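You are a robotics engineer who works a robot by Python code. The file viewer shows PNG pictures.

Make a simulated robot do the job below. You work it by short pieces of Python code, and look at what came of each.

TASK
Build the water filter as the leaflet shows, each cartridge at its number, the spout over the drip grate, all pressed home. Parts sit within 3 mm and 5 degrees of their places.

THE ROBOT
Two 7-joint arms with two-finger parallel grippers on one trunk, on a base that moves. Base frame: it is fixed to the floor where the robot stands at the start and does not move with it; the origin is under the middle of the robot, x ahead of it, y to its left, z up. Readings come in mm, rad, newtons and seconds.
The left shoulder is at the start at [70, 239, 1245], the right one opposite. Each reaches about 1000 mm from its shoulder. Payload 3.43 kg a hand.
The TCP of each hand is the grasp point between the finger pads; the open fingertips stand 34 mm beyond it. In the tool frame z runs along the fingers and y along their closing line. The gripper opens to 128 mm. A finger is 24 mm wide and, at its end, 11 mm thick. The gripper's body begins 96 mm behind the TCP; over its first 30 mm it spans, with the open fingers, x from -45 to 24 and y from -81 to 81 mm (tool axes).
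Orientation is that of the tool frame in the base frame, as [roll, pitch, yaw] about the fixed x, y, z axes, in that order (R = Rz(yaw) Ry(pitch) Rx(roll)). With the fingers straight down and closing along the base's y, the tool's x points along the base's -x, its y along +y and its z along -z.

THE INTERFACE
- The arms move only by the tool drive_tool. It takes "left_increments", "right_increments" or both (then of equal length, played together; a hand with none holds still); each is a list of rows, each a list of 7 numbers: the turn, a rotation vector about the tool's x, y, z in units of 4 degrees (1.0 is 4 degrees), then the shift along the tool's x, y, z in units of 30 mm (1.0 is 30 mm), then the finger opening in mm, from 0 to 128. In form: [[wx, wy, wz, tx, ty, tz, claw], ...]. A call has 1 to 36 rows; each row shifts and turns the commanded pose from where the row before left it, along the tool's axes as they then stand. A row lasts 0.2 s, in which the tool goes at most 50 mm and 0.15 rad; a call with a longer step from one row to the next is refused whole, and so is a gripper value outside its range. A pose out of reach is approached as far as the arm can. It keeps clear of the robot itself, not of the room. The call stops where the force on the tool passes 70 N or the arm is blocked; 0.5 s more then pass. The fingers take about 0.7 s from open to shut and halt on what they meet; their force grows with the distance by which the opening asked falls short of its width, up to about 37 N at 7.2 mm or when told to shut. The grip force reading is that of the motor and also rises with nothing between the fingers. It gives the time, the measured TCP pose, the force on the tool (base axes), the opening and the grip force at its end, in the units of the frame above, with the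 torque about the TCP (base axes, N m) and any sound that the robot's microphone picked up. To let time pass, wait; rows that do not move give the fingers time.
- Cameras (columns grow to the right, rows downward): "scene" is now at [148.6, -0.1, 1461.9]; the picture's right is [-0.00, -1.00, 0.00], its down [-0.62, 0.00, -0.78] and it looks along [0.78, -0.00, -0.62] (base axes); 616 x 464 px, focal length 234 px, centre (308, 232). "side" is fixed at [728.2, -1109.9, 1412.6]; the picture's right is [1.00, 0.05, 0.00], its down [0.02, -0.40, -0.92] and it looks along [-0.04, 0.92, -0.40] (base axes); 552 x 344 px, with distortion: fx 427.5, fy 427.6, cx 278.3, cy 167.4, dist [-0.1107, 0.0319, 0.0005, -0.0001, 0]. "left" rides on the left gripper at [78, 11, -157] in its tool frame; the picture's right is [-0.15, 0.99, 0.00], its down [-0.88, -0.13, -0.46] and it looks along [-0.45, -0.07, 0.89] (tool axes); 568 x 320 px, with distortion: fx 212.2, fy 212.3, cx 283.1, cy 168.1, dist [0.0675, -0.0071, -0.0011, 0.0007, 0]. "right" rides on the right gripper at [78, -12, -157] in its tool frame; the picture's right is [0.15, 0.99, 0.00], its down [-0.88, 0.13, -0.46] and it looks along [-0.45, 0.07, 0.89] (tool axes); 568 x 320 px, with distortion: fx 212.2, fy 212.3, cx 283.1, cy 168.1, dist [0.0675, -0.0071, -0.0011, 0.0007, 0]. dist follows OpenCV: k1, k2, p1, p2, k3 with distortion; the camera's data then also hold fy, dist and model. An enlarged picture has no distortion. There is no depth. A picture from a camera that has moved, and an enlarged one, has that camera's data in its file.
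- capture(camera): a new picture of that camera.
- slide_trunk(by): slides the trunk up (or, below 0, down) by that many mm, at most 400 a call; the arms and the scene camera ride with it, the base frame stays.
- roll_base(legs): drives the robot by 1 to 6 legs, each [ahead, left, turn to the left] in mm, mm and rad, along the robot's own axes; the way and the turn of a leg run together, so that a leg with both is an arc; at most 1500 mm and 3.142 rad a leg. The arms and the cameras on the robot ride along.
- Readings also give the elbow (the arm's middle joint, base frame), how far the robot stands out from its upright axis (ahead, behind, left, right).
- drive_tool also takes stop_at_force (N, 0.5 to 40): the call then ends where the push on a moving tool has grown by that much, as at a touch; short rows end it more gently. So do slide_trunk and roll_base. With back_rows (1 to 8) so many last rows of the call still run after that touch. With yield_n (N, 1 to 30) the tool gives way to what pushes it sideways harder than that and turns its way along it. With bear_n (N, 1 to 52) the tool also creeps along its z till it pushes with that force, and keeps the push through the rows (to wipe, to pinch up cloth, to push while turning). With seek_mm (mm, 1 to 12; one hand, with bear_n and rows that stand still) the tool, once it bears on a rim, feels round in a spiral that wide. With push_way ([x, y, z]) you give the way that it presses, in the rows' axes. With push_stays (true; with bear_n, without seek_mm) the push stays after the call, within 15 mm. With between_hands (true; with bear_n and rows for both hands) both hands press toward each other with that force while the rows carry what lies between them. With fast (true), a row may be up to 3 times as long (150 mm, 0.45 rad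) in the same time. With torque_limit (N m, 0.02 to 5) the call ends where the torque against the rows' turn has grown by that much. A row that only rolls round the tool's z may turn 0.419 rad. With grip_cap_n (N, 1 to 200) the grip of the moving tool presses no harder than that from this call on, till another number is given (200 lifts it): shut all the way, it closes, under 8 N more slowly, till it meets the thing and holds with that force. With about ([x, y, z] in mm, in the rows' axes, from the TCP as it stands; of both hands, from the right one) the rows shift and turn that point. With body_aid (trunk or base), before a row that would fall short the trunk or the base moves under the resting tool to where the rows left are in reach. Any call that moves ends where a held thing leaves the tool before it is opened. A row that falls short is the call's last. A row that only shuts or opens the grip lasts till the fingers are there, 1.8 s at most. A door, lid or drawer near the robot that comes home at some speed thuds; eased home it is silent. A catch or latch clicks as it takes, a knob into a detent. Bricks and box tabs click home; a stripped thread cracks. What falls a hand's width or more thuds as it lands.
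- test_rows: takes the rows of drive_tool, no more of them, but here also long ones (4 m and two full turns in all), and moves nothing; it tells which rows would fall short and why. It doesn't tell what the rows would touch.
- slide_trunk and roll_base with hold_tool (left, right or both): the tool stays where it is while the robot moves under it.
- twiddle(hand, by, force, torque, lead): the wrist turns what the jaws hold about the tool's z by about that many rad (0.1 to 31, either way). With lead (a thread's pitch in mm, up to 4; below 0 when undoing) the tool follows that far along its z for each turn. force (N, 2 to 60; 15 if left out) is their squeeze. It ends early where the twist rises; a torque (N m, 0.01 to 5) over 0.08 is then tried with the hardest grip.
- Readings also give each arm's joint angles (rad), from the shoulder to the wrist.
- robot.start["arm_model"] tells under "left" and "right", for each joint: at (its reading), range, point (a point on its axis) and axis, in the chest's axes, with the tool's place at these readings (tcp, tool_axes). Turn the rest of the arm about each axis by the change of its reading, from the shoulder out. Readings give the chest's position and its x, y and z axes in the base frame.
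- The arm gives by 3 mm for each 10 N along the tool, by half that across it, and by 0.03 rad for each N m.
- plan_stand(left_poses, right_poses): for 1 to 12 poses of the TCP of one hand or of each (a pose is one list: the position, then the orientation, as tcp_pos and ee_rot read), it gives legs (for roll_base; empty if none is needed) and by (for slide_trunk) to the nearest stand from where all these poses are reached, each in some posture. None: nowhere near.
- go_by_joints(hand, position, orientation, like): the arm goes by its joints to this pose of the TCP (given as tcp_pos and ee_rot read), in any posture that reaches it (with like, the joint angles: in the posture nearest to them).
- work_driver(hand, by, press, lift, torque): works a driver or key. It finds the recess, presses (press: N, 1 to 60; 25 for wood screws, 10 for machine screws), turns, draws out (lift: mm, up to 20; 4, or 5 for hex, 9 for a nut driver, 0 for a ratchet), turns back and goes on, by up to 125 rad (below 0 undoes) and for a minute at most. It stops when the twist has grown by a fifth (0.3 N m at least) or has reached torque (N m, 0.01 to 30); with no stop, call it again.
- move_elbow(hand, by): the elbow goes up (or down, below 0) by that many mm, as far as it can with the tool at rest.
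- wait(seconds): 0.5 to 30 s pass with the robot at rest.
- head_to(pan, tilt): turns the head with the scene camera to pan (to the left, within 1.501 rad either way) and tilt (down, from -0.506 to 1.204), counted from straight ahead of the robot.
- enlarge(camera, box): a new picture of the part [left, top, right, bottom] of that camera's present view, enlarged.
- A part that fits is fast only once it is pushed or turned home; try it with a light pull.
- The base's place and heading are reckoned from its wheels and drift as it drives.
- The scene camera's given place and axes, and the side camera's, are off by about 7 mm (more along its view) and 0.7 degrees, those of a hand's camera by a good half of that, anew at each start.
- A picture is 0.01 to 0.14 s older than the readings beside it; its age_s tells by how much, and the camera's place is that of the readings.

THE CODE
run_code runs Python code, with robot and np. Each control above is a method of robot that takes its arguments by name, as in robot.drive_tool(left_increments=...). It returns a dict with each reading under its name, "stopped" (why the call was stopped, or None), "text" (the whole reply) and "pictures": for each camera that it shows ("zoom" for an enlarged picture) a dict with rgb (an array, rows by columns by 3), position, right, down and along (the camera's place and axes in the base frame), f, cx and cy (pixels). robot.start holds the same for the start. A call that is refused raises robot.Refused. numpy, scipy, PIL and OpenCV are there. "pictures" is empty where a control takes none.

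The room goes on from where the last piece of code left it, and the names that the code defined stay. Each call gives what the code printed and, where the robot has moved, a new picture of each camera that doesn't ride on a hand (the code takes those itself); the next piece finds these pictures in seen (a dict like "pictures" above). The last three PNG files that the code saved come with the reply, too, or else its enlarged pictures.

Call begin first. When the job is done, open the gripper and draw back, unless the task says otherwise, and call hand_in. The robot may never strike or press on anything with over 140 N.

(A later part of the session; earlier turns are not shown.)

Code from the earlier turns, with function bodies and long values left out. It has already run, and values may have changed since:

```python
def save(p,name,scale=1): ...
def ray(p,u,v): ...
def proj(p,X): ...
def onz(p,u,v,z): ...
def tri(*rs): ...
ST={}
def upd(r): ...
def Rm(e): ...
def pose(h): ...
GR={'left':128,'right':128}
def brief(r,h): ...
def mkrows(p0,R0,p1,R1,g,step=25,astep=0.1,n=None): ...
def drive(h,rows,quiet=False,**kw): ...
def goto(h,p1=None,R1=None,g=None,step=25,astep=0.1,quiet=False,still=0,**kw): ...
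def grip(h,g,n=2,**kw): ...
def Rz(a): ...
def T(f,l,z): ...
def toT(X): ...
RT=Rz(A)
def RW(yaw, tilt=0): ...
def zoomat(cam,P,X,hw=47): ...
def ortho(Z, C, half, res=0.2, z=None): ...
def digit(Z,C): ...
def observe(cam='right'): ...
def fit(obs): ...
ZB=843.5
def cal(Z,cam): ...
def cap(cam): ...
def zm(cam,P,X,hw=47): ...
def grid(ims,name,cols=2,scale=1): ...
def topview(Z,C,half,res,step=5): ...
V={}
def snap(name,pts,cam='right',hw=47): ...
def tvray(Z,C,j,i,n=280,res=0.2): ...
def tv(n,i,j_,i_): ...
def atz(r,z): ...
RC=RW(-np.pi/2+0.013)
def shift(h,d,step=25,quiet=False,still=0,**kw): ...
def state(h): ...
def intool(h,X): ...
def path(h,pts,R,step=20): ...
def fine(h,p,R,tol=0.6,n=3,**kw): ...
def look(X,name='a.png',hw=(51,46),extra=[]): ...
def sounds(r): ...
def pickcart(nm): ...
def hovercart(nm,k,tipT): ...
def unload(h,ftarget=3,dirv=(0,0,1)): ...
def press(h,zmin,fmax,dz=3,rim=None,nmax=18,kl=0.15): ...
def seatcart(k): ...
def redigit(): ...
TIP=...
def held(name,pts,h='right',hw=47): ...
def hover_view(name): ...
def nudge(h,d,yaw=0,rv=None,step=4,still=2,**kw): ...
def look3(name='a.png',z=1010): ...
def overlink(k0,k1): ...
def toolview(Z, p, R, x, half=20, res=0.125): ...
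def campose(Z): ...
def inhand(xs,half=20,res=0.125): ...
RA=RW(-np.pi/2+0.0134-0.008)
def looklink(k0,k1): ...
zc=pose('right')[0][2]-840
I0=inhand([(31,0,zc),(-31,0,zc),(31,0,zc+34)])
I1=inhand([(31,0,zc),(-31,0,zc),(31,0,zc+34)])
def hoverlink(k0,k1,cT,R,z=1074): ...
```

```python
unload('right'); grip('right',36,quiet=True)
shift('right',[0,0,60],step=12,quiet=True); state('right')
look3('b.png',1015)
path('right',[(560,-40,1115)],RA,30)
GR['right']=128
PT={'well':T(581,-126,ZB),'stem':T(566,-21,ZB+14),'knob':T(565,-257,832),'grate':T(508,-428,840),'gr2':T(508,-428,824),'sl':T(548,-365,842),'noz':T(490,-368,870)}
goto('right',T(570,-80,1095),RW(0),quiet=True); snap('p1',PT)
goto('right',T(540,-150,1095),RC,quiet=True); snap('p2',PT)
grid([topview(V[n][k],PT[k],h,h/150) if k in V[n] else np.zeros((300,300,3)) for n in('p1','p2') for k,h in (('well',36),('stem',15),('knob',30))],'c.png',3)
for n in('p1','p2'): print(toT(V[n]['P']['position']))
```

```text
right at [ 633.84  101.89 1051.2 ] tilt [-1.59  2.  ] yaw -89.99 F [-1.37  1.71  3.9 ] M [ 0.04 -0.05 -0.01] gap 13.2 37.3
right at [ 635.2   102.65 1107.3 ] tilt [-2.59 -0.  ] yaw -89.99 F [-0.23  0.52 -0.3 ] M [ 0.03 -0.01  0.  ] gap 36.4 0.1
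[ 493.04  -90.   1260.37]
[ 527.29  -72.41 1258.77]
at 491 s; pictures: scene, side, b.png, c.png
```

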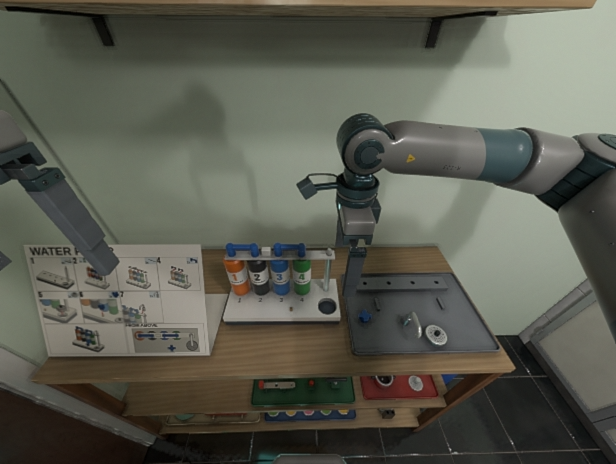

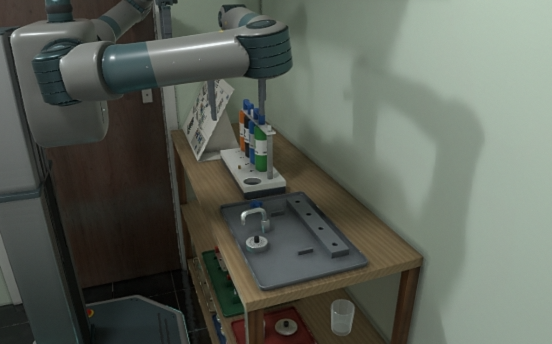

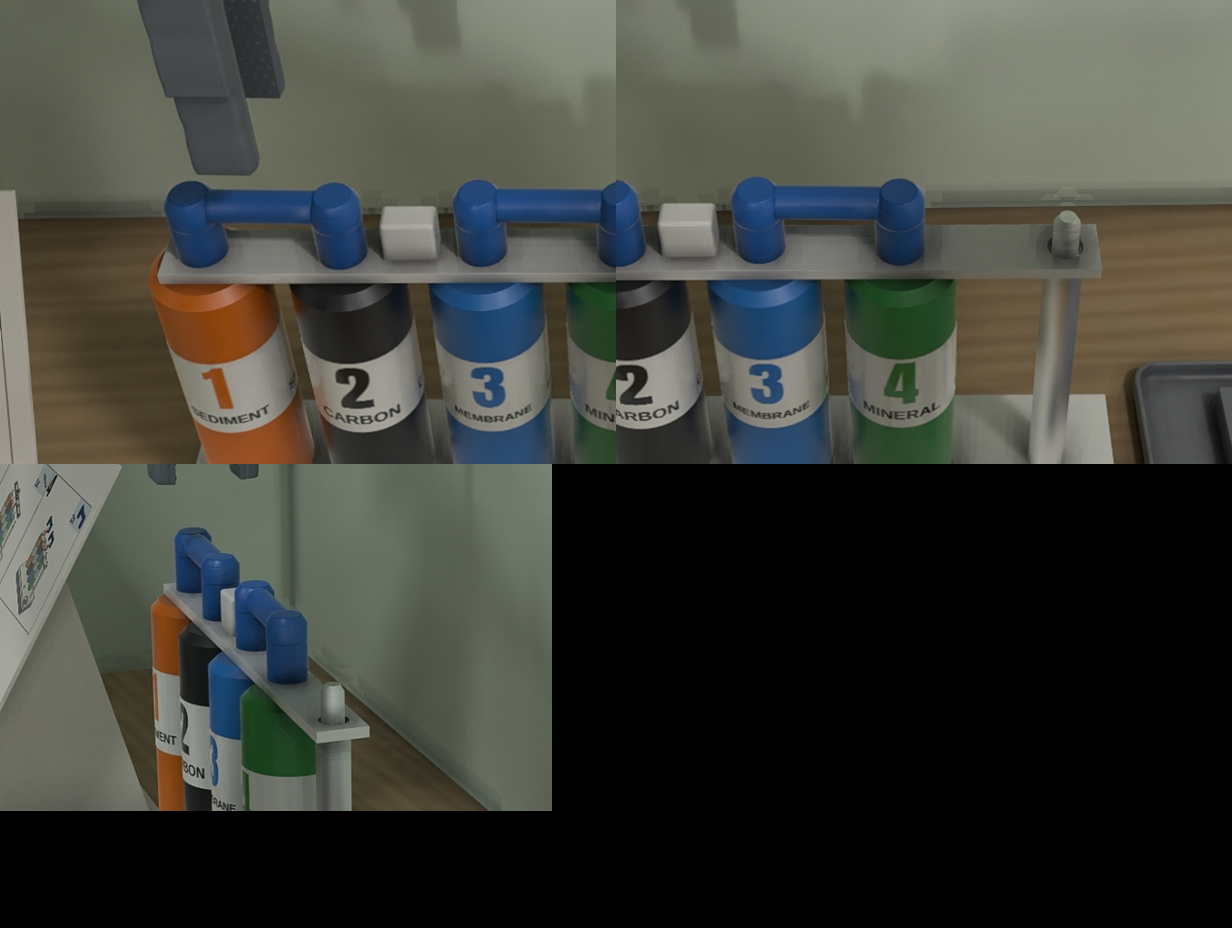

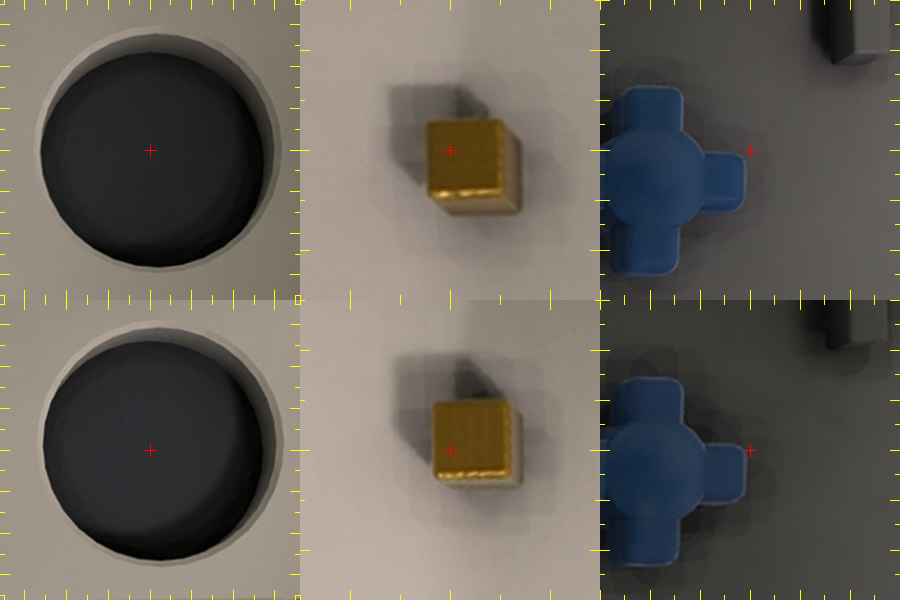

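```python
WELL=T(581.8,-128.1,ZB); STEM=T(566,-23,ZB+13)
PT={'knob':T(559,-237.5,832),'grate':T(512,-425,840),'sl':T(552,-352,842),'noz':T(495,-362,875)}
path('right',[(520,-300,1095)],RC,30)
goto('right',T(520,-340,990),RC,quiet=True); P1=snap('q1',PT)
goto('right',T(560,-345,990),RW(0),quiet=True); P2=snap('q2',PT)
grid([P1,P2],'b.png')
grid([topview(V[n][k],PT[k],30,0.2) if k in V[n] else np.zeros((300,300,3)) for n in('q1','q2') for k in PT],'c.png',4)
for n in('q1','q2'): print(toT(V[n]['P']['position']))
D=cap('side'); save(zm('side',D,T(530,-350,840),46),'a.png',2)
```

```text
[ 508.57 -259.82 1152.47]
[ 486.17 -356.71 1153.27]
at 500 s; pictures: scene, side, b.png, c.png, a.png
```

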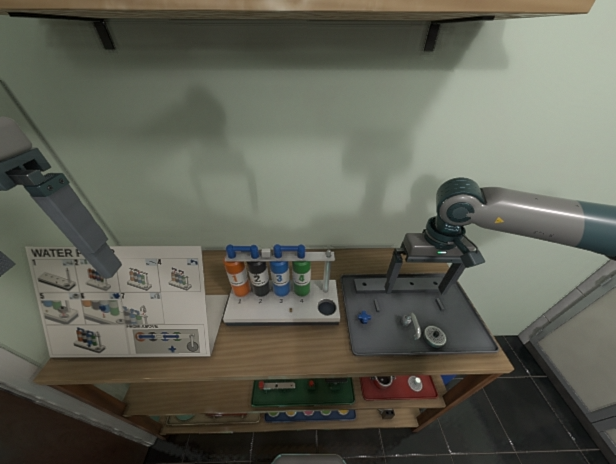

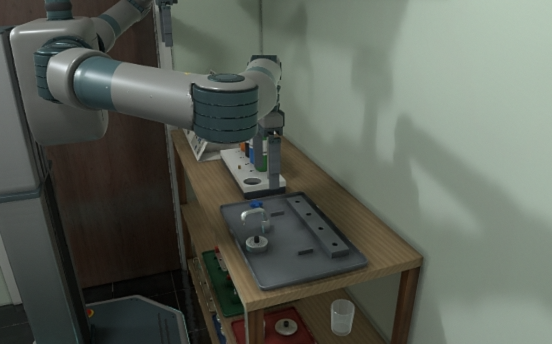

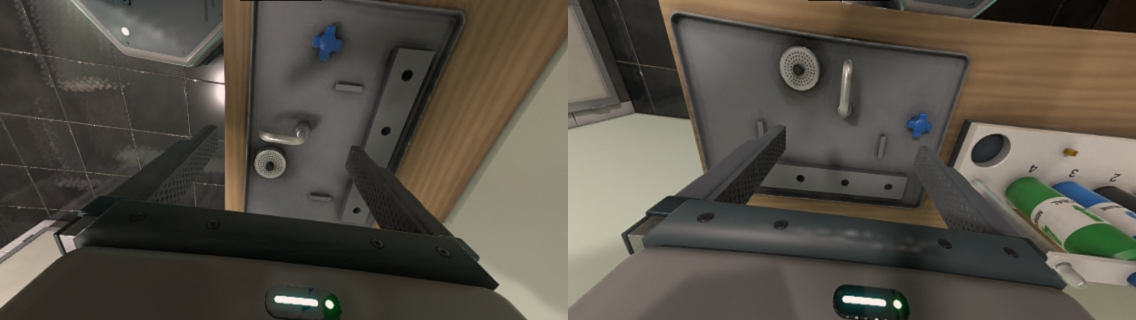

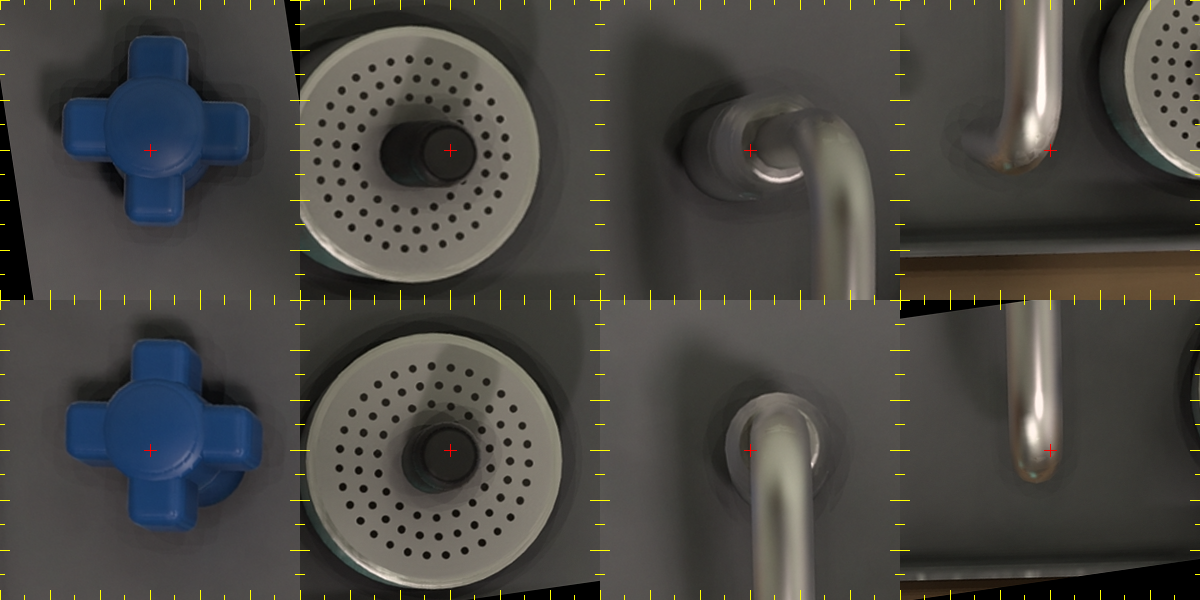

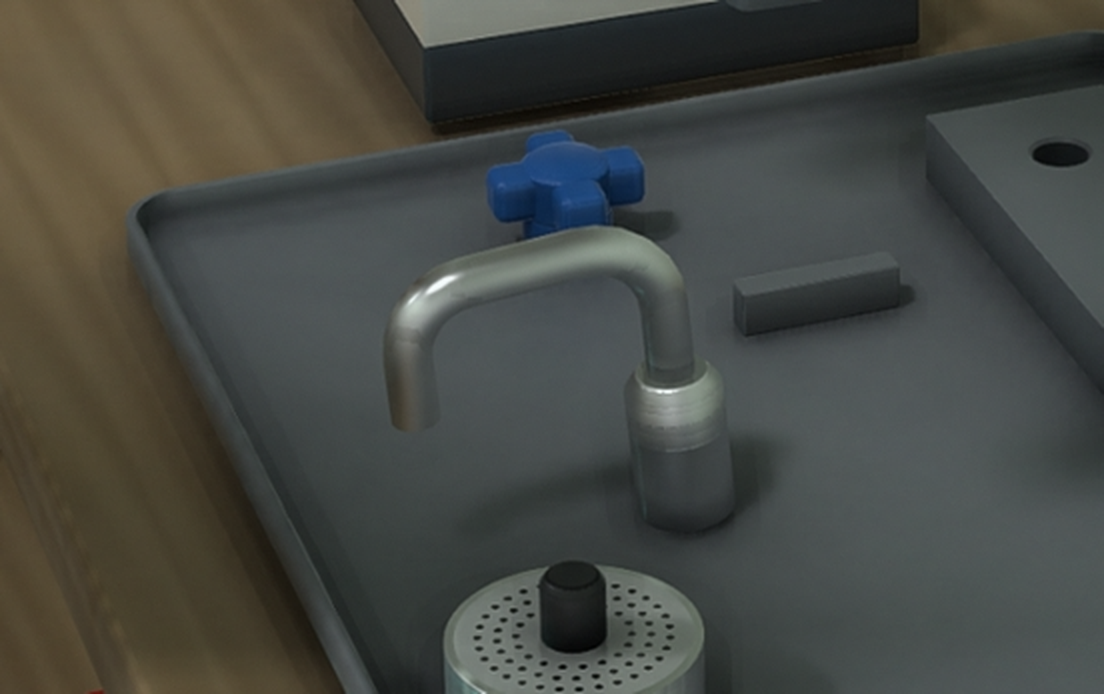

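```python
def t2(k,a,b):
    X,e=tri(tvray(V['q1'][k],PT[k],*a,300,0.2),tvray(V['q2'][k],PT[k],*b,300,0.2)); print(k,toT(X),e); return X
KN=t2('knob',(156,130),(159,132)); GP=t2('grate',(149,152),(150,155)); GD=t2('grate',(112,154),(134.5,161)); SL=t2('sl',(179,143),(177,145))
TL=np.radians(15)
RG=RW(0.0134,-TL); print(RT.T@RG)
```

```text
knob [ 563.14 -238.63  829.84] [0.13 0.13]
grate [ 511.25 -425.41  838.9 ] [0.27 0.27]
grate [ 511.05 -425.28  824.48] [0.19 0.19]
sl [ 552.94 -357.55  842.91] [0.23 0.23]
[[-0.97 -0.01  0.26]
 [-0.01  1.    0.  ]
 [-0.26  0.   -0.97]]
at 500 s; pictures: none, as the robot has not moved
```

```python
def tcp_for(tip,R): return np.array(tip)-34*R[:,2]
tg=tcp_for(T(512.5,-425.3-1.2,829),RG)
goto('right',tg+[0,0,90],RG,g=36,quiet=True); sounds(ST)
fine('right',tg+[0,0,22],RG,step=12); sounds(ST)
P=snap('g2',{'pin':GP,'disc':GD}); save(P,'b.png',2)
grid([topview(V['g2']['pin'],GP,30,0.2),topview(V['g2']['disc'],GD,30,0.2)],'c.png',2)
look(GP);
```

```text
right at [ 501.   -426.43  884.2 ] tilt [259.97   2.68] yaw 0.72 F [0.27 0.97 0.2 ] M [-0.02  0.02  0.02] gap 35.7 0.0
at 505 s; pictures: scene, side, b.png, c.png, a.png
```

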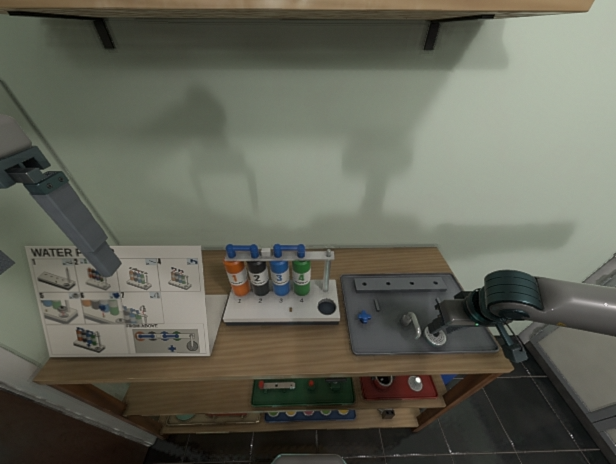

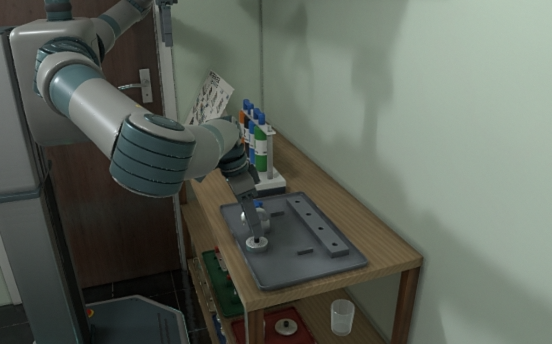

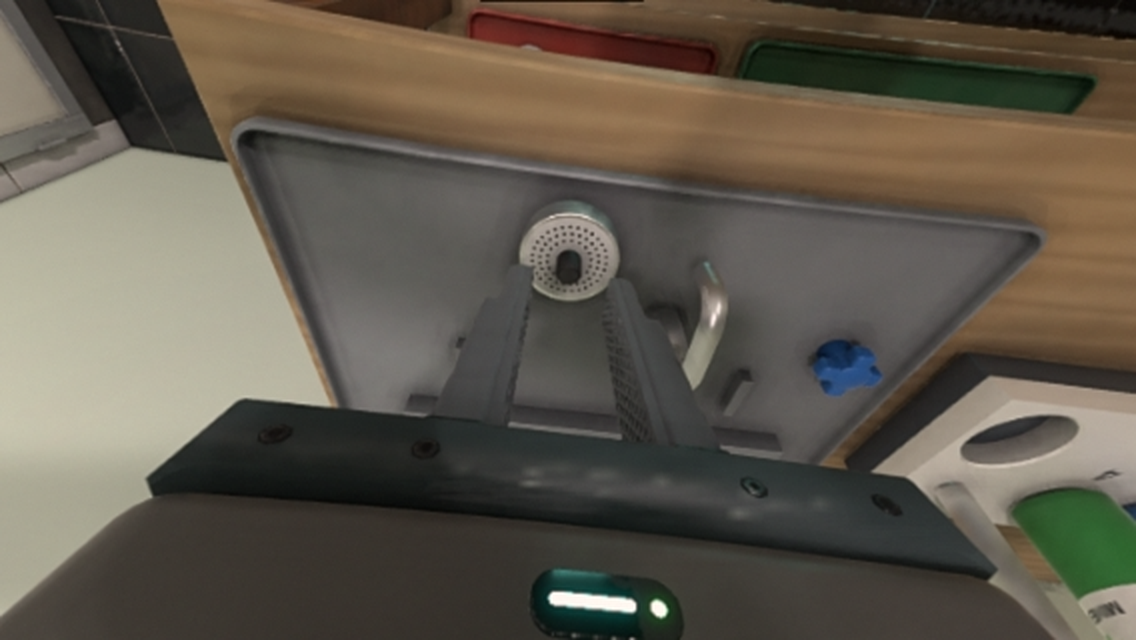

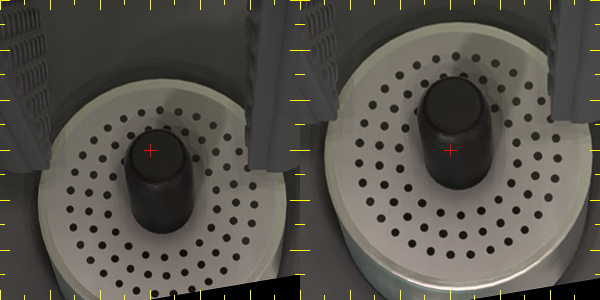

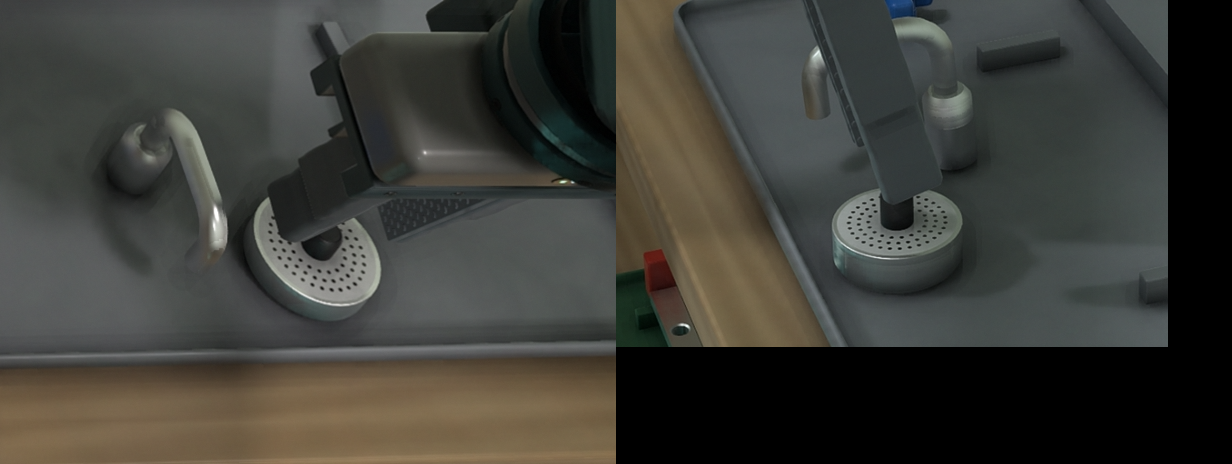

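```python
nudge('right',[1.0,-1.8,-14],step=6)
nudge('right',[0,0,-8.5],step=2,stop_at_force=3)
grip('right',0,n=3,quiet=True,grip_cap_n=6); state('right')
grip('right',0,n=3,quiet=True,grip_cap_n=200); state('right')
GG=pose('right'); 
gD=intool('right',T(510.3,-427,824.3)); gP=intool('right',T(510.3,-427,839)); print(gD)
P=cap('right'); Z0=zm('right',P,GD,60)
shift('right',[0,0,20],step=5,stop_at_force=10,still=1,quiet=True)
shift('right',[0,0,60],step=15,quiet=True); state('right'); upd(robot.wait(seconds=0.5))
P=cap('right'); p,R=campose(P); Z1=zm('right',P,p+R@gD,60)
look(p+R@gD,extra=[Z0,Z1]);
```

```text
right at [ 504.66 -428.06  868.4 ] tilt [258.03   2.66] yaw 0.72 F [ 0.2   0.24 -0.8 ] M [-0.02 -0.   -0.01] gap 35.7 0.0
right at [ 504.89 -429.12  861.9 ] tilt [258.04   2.14] yaw 0.61 F [0.59 0.41 0.  ] M [-0.02 -0.02  0.01] gap 35.7 0.1
right at [ 504.87 -428.89  862.  ] tilt [259.94   4.65] yaw 0.89 F [ 1.01 -0.71  0.5 ] M [-0.01  0.05  0.  ] gap 13.4 6.0
right at [ 504.78 -428.86  862.1 ] tilt [259.94   4.65] yaw 0.89 F [-0.29  0.65 -0.1 ] M [-0.01 -0.01  0.01] gap 12.7 36.3
[ 4.47  1.75 37.94]
right at [ 504.41 -428.71  941.4 ] tilt [258.01   4.62] yaw 0.89 F [ 0.33  0.84 -0.5 ] M [0.   0.   0.01] gap 12.7 36.4
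at 514 s; pictures: scene, side, a.png
```

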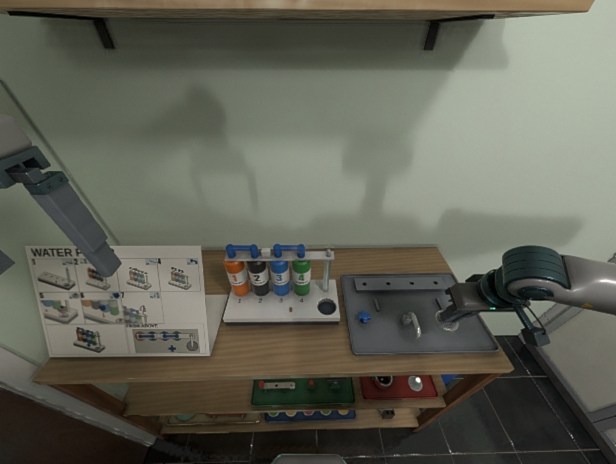

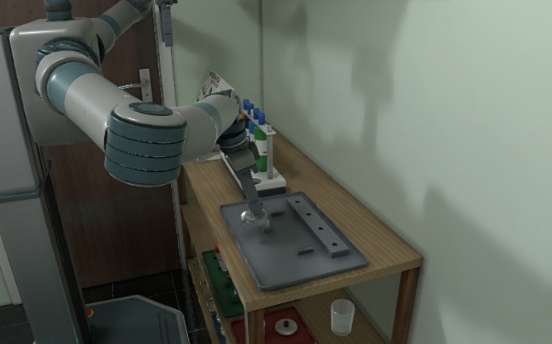

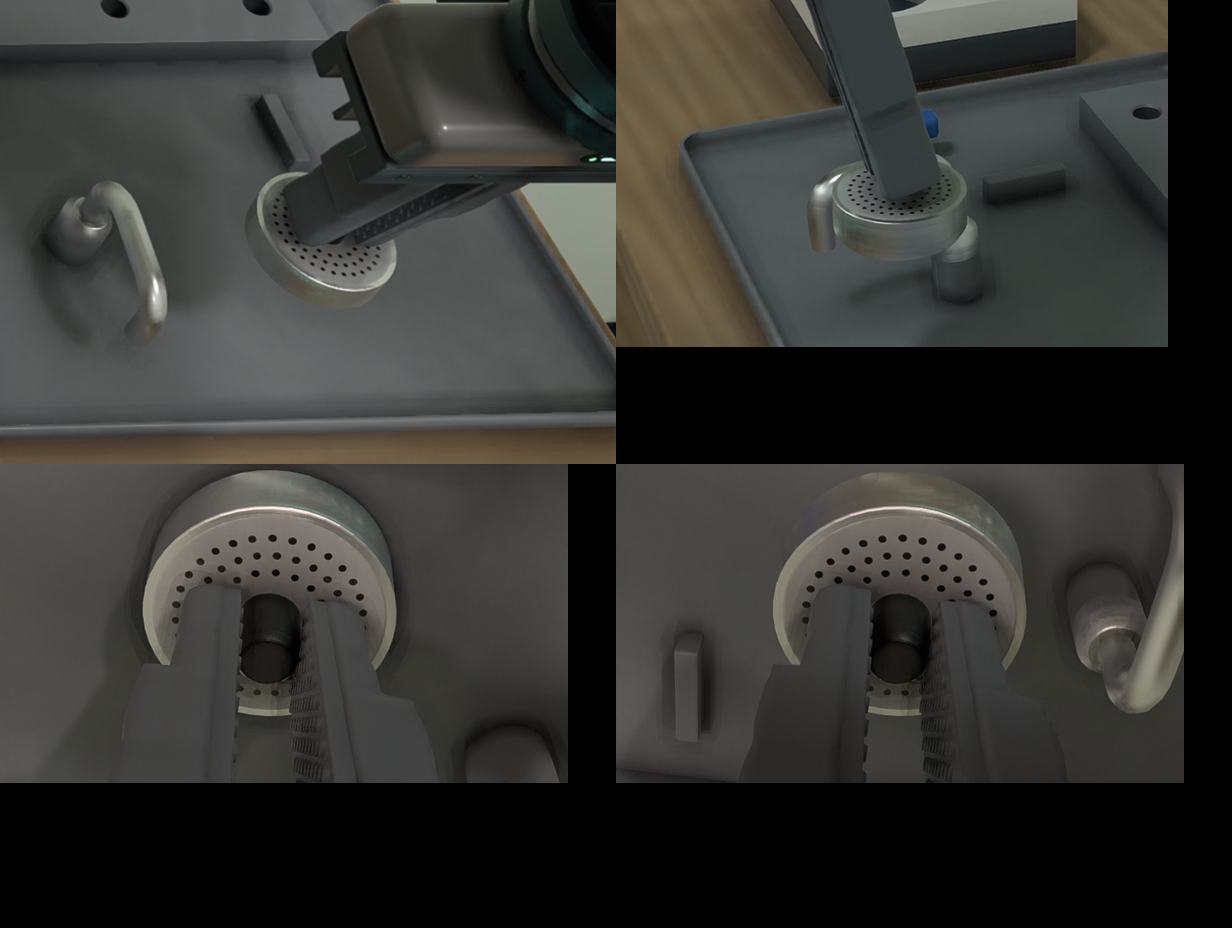

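```python
gD=np.array([4.47,1.3,37.94])
RGc=Rz(0)@GG[1]
tg=WELL+[0,0,18+6]-RGc@gD; t=toT(tg); print(t)
path('right',[(505,-428,975),(520,-200,975),(t[0]-20,t[1],960),(t[0],t[1],935)],RGc,25)
fine('right',tg,RGc,step=8); upd(robot.wait(seconds=0.5))
def wellview():
    P=cap('right'); p,R=campose(P); X=p+R@gD; Z=zm('right',P,(X+WELL)/2,65); print('disc top',toT(X))
    a=topview(Z,WELL,36,0.16); b=topview(Z,WELL*[1,1,0]+[0,0,X[2]],36,0.16)
    grid([a,b],'c.png'); look(WELL+[0,0,10],hw=(35,30))
wellview()
```

```text
[ 576.27 -129.51  905.3 ]
right at [ 577.29 -129.63  905.2 ] tilt [260.9    5.14] yaw 0.78 F [-0.14  0.48 -0.5 ] M [ 0.03 -0.   -0.03] gap 12.7 36.4
disc top [ 583.9  -129.93  869.12]
at 523 s; pictures: scene, side, c.png, a.png
```

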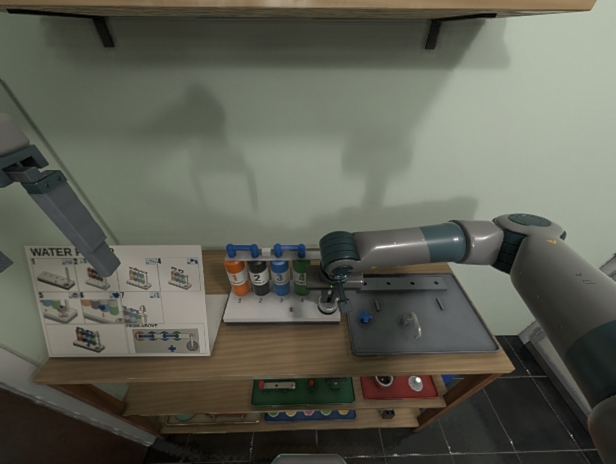

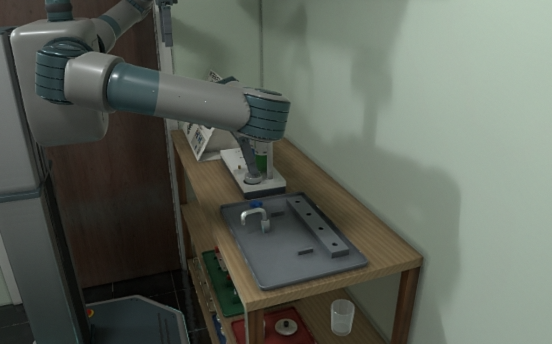

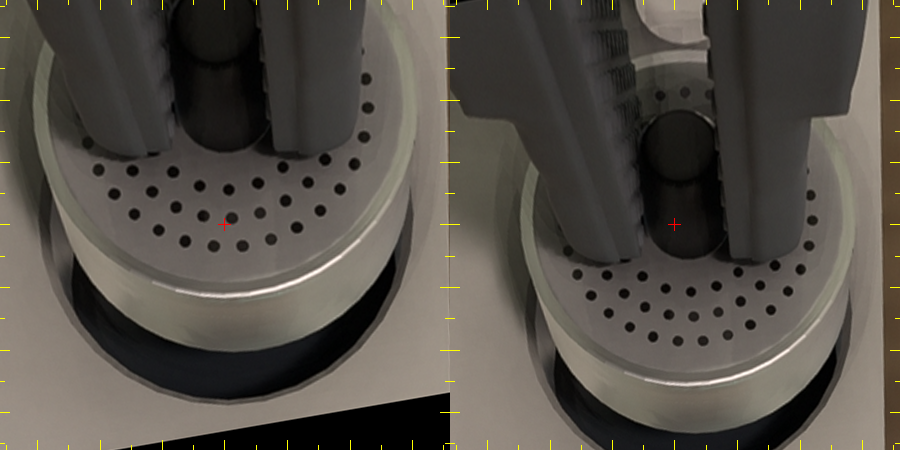

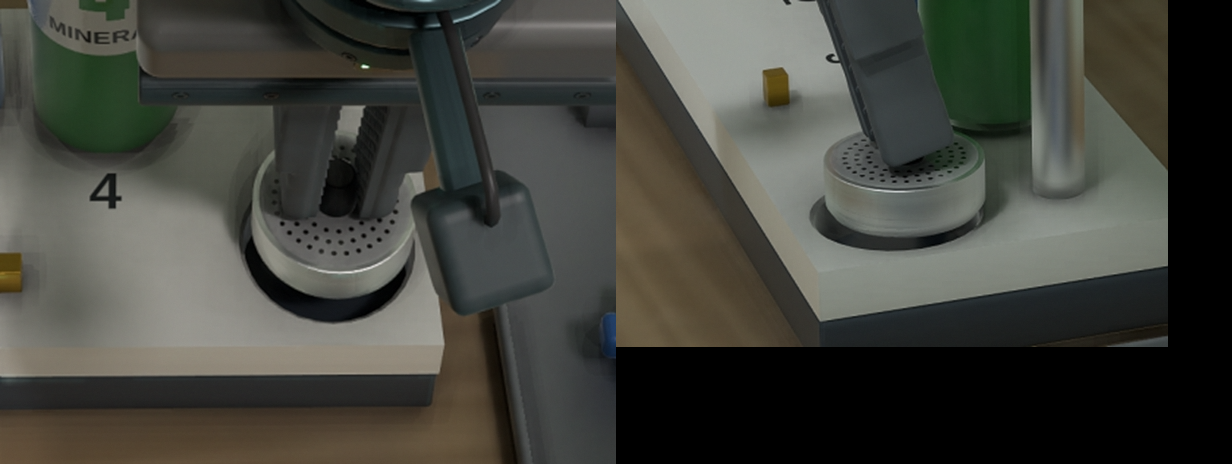

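```python
nudge('right',[-1.7,1.4,-3])
ok=press('right',872,16,dz=3,rim=(888,5),nmax=16); wellview()
```

```text
right at [ 576.11 -130.46  903.9 ] tilt [260.92   3.48] yaw 0.89 F [ 0.26 -0.42 -0.5 ] M [ 0.03 -0.01 -0.04] gap 12.7 36.8
   [ 575.87 -128.33  899.4 ] F [ 0.5   0.45 -0.5 ] M [-0.02  0.02  0.  ]
   [ 574.93 -129.36  896.6 ] F [-1.01  0.71 -0.1 ] M [0.01 0.04 0.  ]
   [ 576.38 -129.49  894.1 ] F [ 0.14  0.37 -0.8 ] M [0.01 0.02 0.01]
   [ 575.78 -128.83  890.8 ] F [-0.33 -0.3  -0.3 ] M [ 0.03 -0.01  0.02]
   [ 574.18 -128.53  889.1 ] F [ 0.38 -1.22 -1.  ] M [-0.02 -0.   -0.01]
   [ 574.59 -128.58  884.3 ] F [ 0.41 -0.05 -1.2 ] M [-0.03  0.02 -0.02]
   [ 574.67 -128.08  883.9 ] F [-0.11  0.26  4.1 ] M [-0.02 -0.02  0.01]
   [ 574.58 -128.04  883.8 ] F [-0.44 -0.58 11.4 ] M [-0.07  0.03 -0.03]
   [ 574.65 -127.86  883.7 ] F [-0.78 -1.74 19.2 ] M [-0.11 -0.    0.01]
disc top [ 581.82 -127.34  847.41]
at 532 s; pictures: scene, side, c.png, a.png
```

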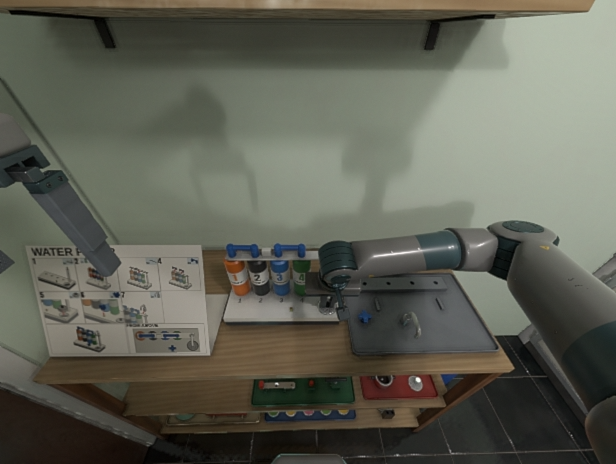

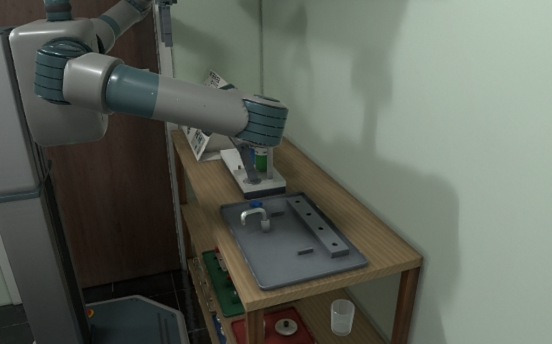

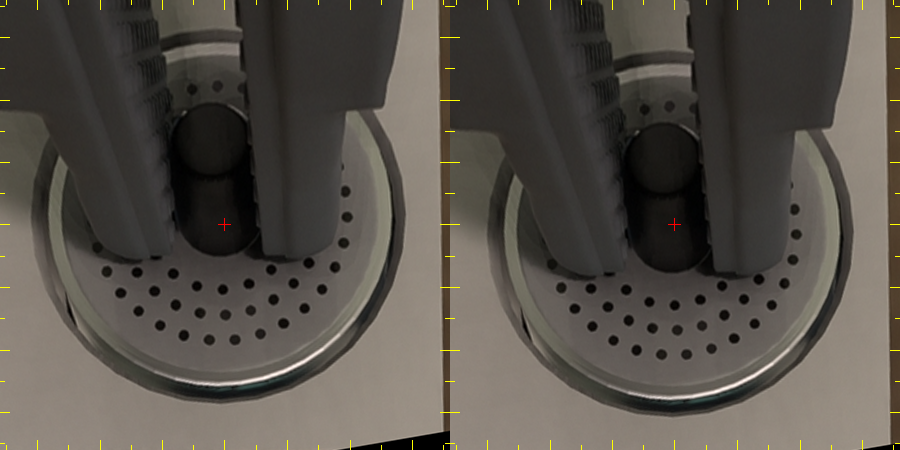

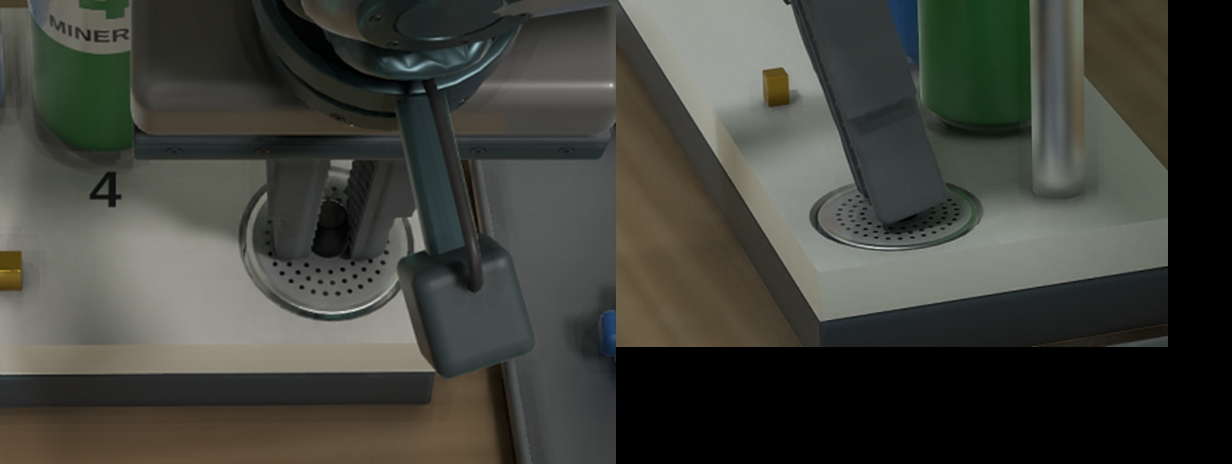

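```python
unload('right'); grip('right',30,quiet=True)
p,R=pose('right'); goto('right',p-R[:,2]*20+[0,0,5],R,step=8,quiet=True); 
p,R=pose('right'); goto('right',p-R[:,2]*50,R,step=15,quiet=True); state('right')
RK=RW(-0.021,-TL)
tk=tcp_for(T(564.5,-238.6-1.2,816.5),RK); t=toT(tk)
GR['right']=50
path('right',[(t[0]-10,t[1],945)],RK,25)
fine('right',tk+[0,0,28],RK,step=12)
P=snap('k2',{'k':KN}); save(P,'b.png',2)
grid([topview(V['k2']['k'],KN,30,0.15)],'c.png',1)
look(KN,hw=(35,30));
```

```text
right at [ 575.1  -127.81  884.  ] tilt [263.8    4.71] yaw 0.89 F [0.05 0.95 1.6 ] M [ 0.03 -0.06 -0.02] gap 12.7 36.8
right at [ 556.49 -129.07  955.5 ] tilt [260.91   4.26] yaw 1.07 F [0.05 0.95 0.3 ] M [-0.   -0.01 -0.01] gap 29.5 0.0
right at [ 556.31 -239.58  877.2 ] tilt [261.84  -5.94] yaw -1.17 F [ 0.33  0.3  -0.6 ] M [0.01 0.03 0.01] gap 50.5 0.1
at 542 s; pictures: scene, side, b.png, c.png, a.png
```

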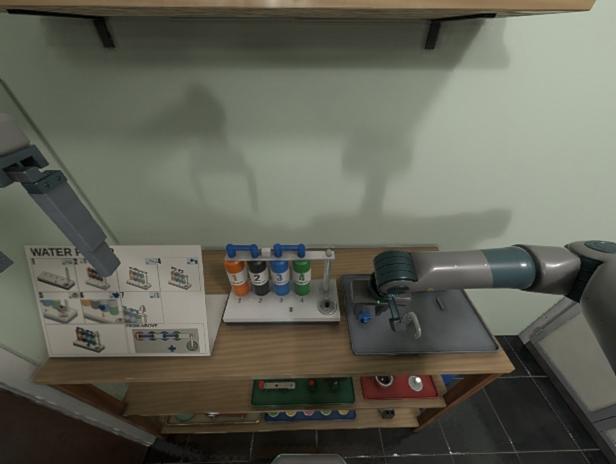

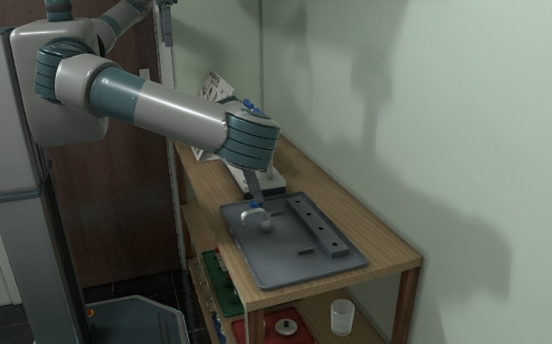

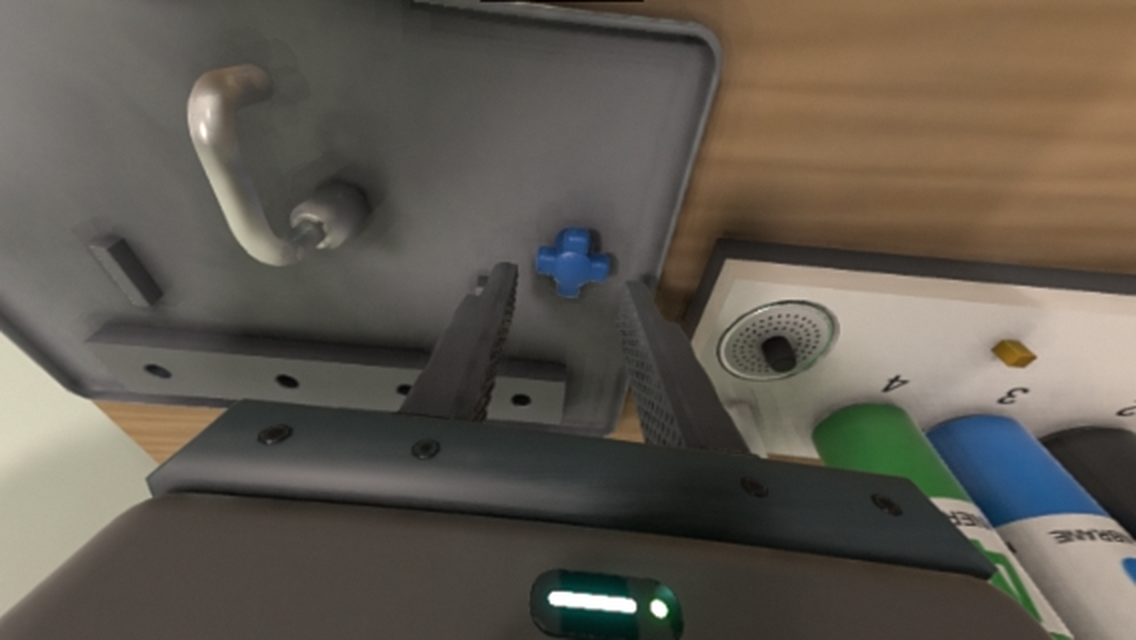

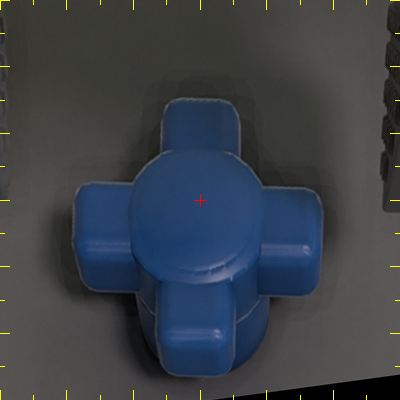

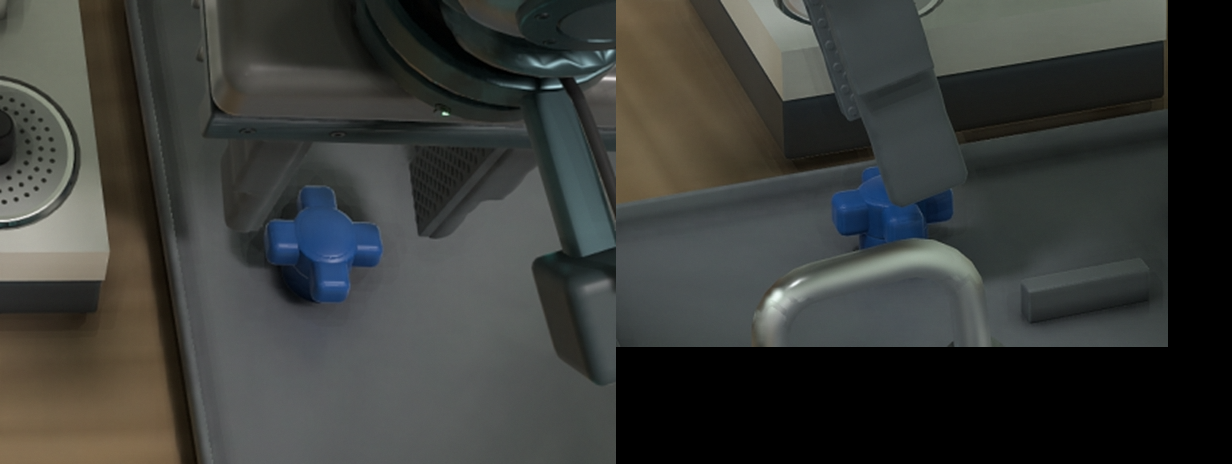

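```python
nudge('right',[-1.0,0,-20],step=6)
nudge('right',[0,0,847.5-pose('right')[0][2]],step=2,stop_at_force=3)
def knobview(X):
    P=cap('right'); Z=zm('right',P,X,50); return topview(Z,X,30,0.15)
KT=T(562.5,-238.3,828)
I0=knobview(KT)
grip('right',0,n=3,quiet=True,grip_cap_n=6); state('right')
grip('right',0,n=3,quiet=True,grip_cap_n=200); state('right')
GK=pose('right'); I1=knobview(KT)
p,R=campose(cap('right')); kT=R.T@(KT-p); print(kT,intool('right',KT))
shift('right',[0,0,20],step=5,stop_at_force=10,still=1,quiet=True)
shift('right',[0,0,50],step=15,quiet=True); state('right'); upd(robot.wait(seconds=0.5))
p,R=campose(cap('right')); I2=knobview(p+R@kT); grid([I0,I1,I2],'c.png',3)
look(p+R@kT,hw=(35,30));
```

```text
right at [ 556.06 -240.77  858.3 ] tilt [261.84  -5.94] yaw -1.17 F [ 0.23 -0.52 -0.2 ] M [-0.01  0.   -0.01] gap 50.5 0.1
right at [ 555.57 -239.83  848.1 ] tilt [261.84  -5.94] yaw -1.17 F [ 0.32 -0.02  0.7 ] M [-0.01  0.04  0.04] gap 50.5 0.0
right at [ 555.27 -240.04  847.9 ] tilt [258.95  -5.88] yaw -1.17 F [ 0.14  0.37 -0.3 ] M [-0.03  0.02 -0.01] gap 37.8 7.0
right at [ 555.49 -239.48  848.2 ] tilt [256.99  -6.84] yaw -1.17 F [-0.   -1.39 -0.3 ] M [-0.03 -0.01  0.02] gap 36.9 35.3
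[-1.68  2.05 21.28] [-1.56  1.36 21.31]
right at [ 555.58 -238.98  916.3 ] tilt [256.99  -6.84] yaw -1.17 F [-0.45  0.5   0.8 ] M [0.04 0.   0.  ] gap 36.9 35.2
at 551 s; pictures: scene, side, c.png, a.png
```

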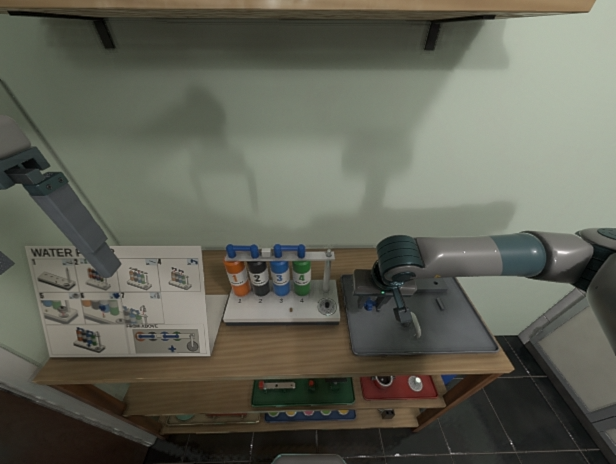

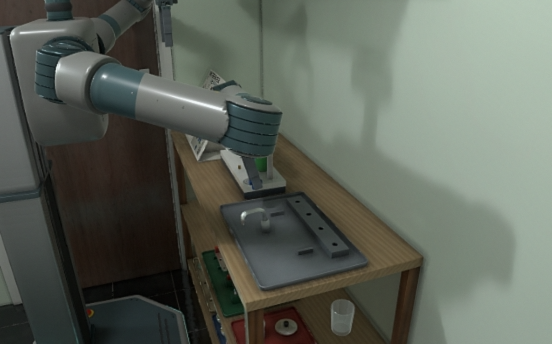

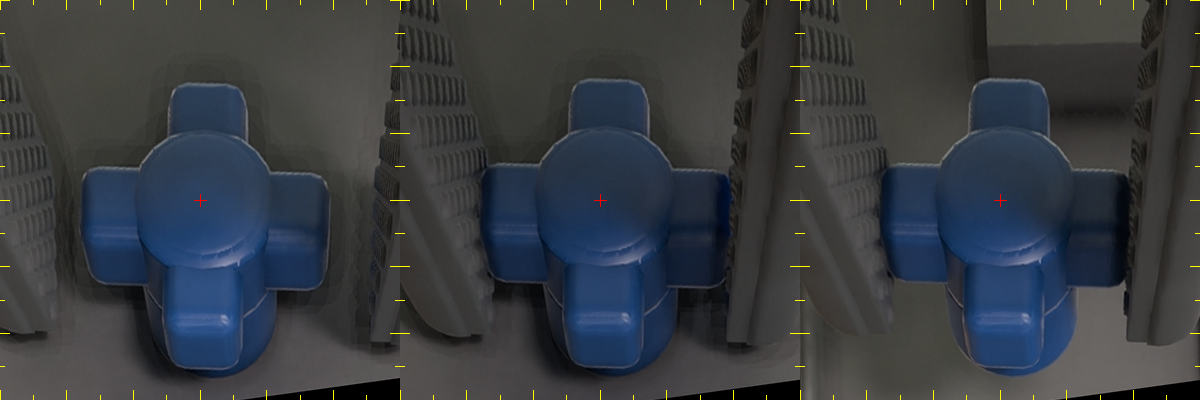

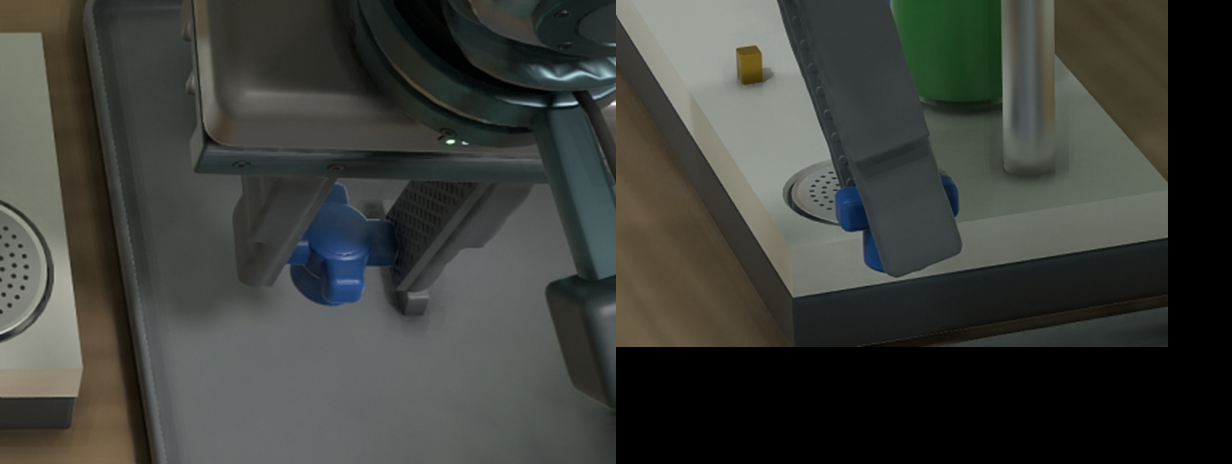

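```python
kT=kT+np.array([-0.4,-0.7,0]); RKc=Rz(0.0134+0.025)@GK[1]
tg=STEM*[1,1,0]+[0,0,862+22]-RKc@kT; t=toT(tg); print(t)
path('right',[(545,-239,935),(t[0]-10,t[1],935)],RKc,25)
fine('right',tg,RKc,step=8); upd(robot.wait(seconds=0.5))
def stemview():
    P=cap('right'); p,R=campose(P); X=p+R@kT; Z=zm('right',P,(X+STEM)/2,47); print('knob top',toT(X))
    grid([topview(Z,STEM*[1,1,0]+[0,0,z],24,0.12) for z in(ZB,X[2]-22,X[2])],'c.png',3); look(STEM+[0,0,5],hw=(25,22))
stemview()
```

```text
[558.55 -24.45 904.03]
right at [558.38 -24.9  905.5 ] tilt [255.05   7.59] yaw 1.12 F [ 0.03  0.63 -0.8 ] M [0.   0.   0.02] gap 36.9 35.3
knob top [568.   -22.93 884.36]
at 558 s; pictures: scene, side, c.png, a.png
```

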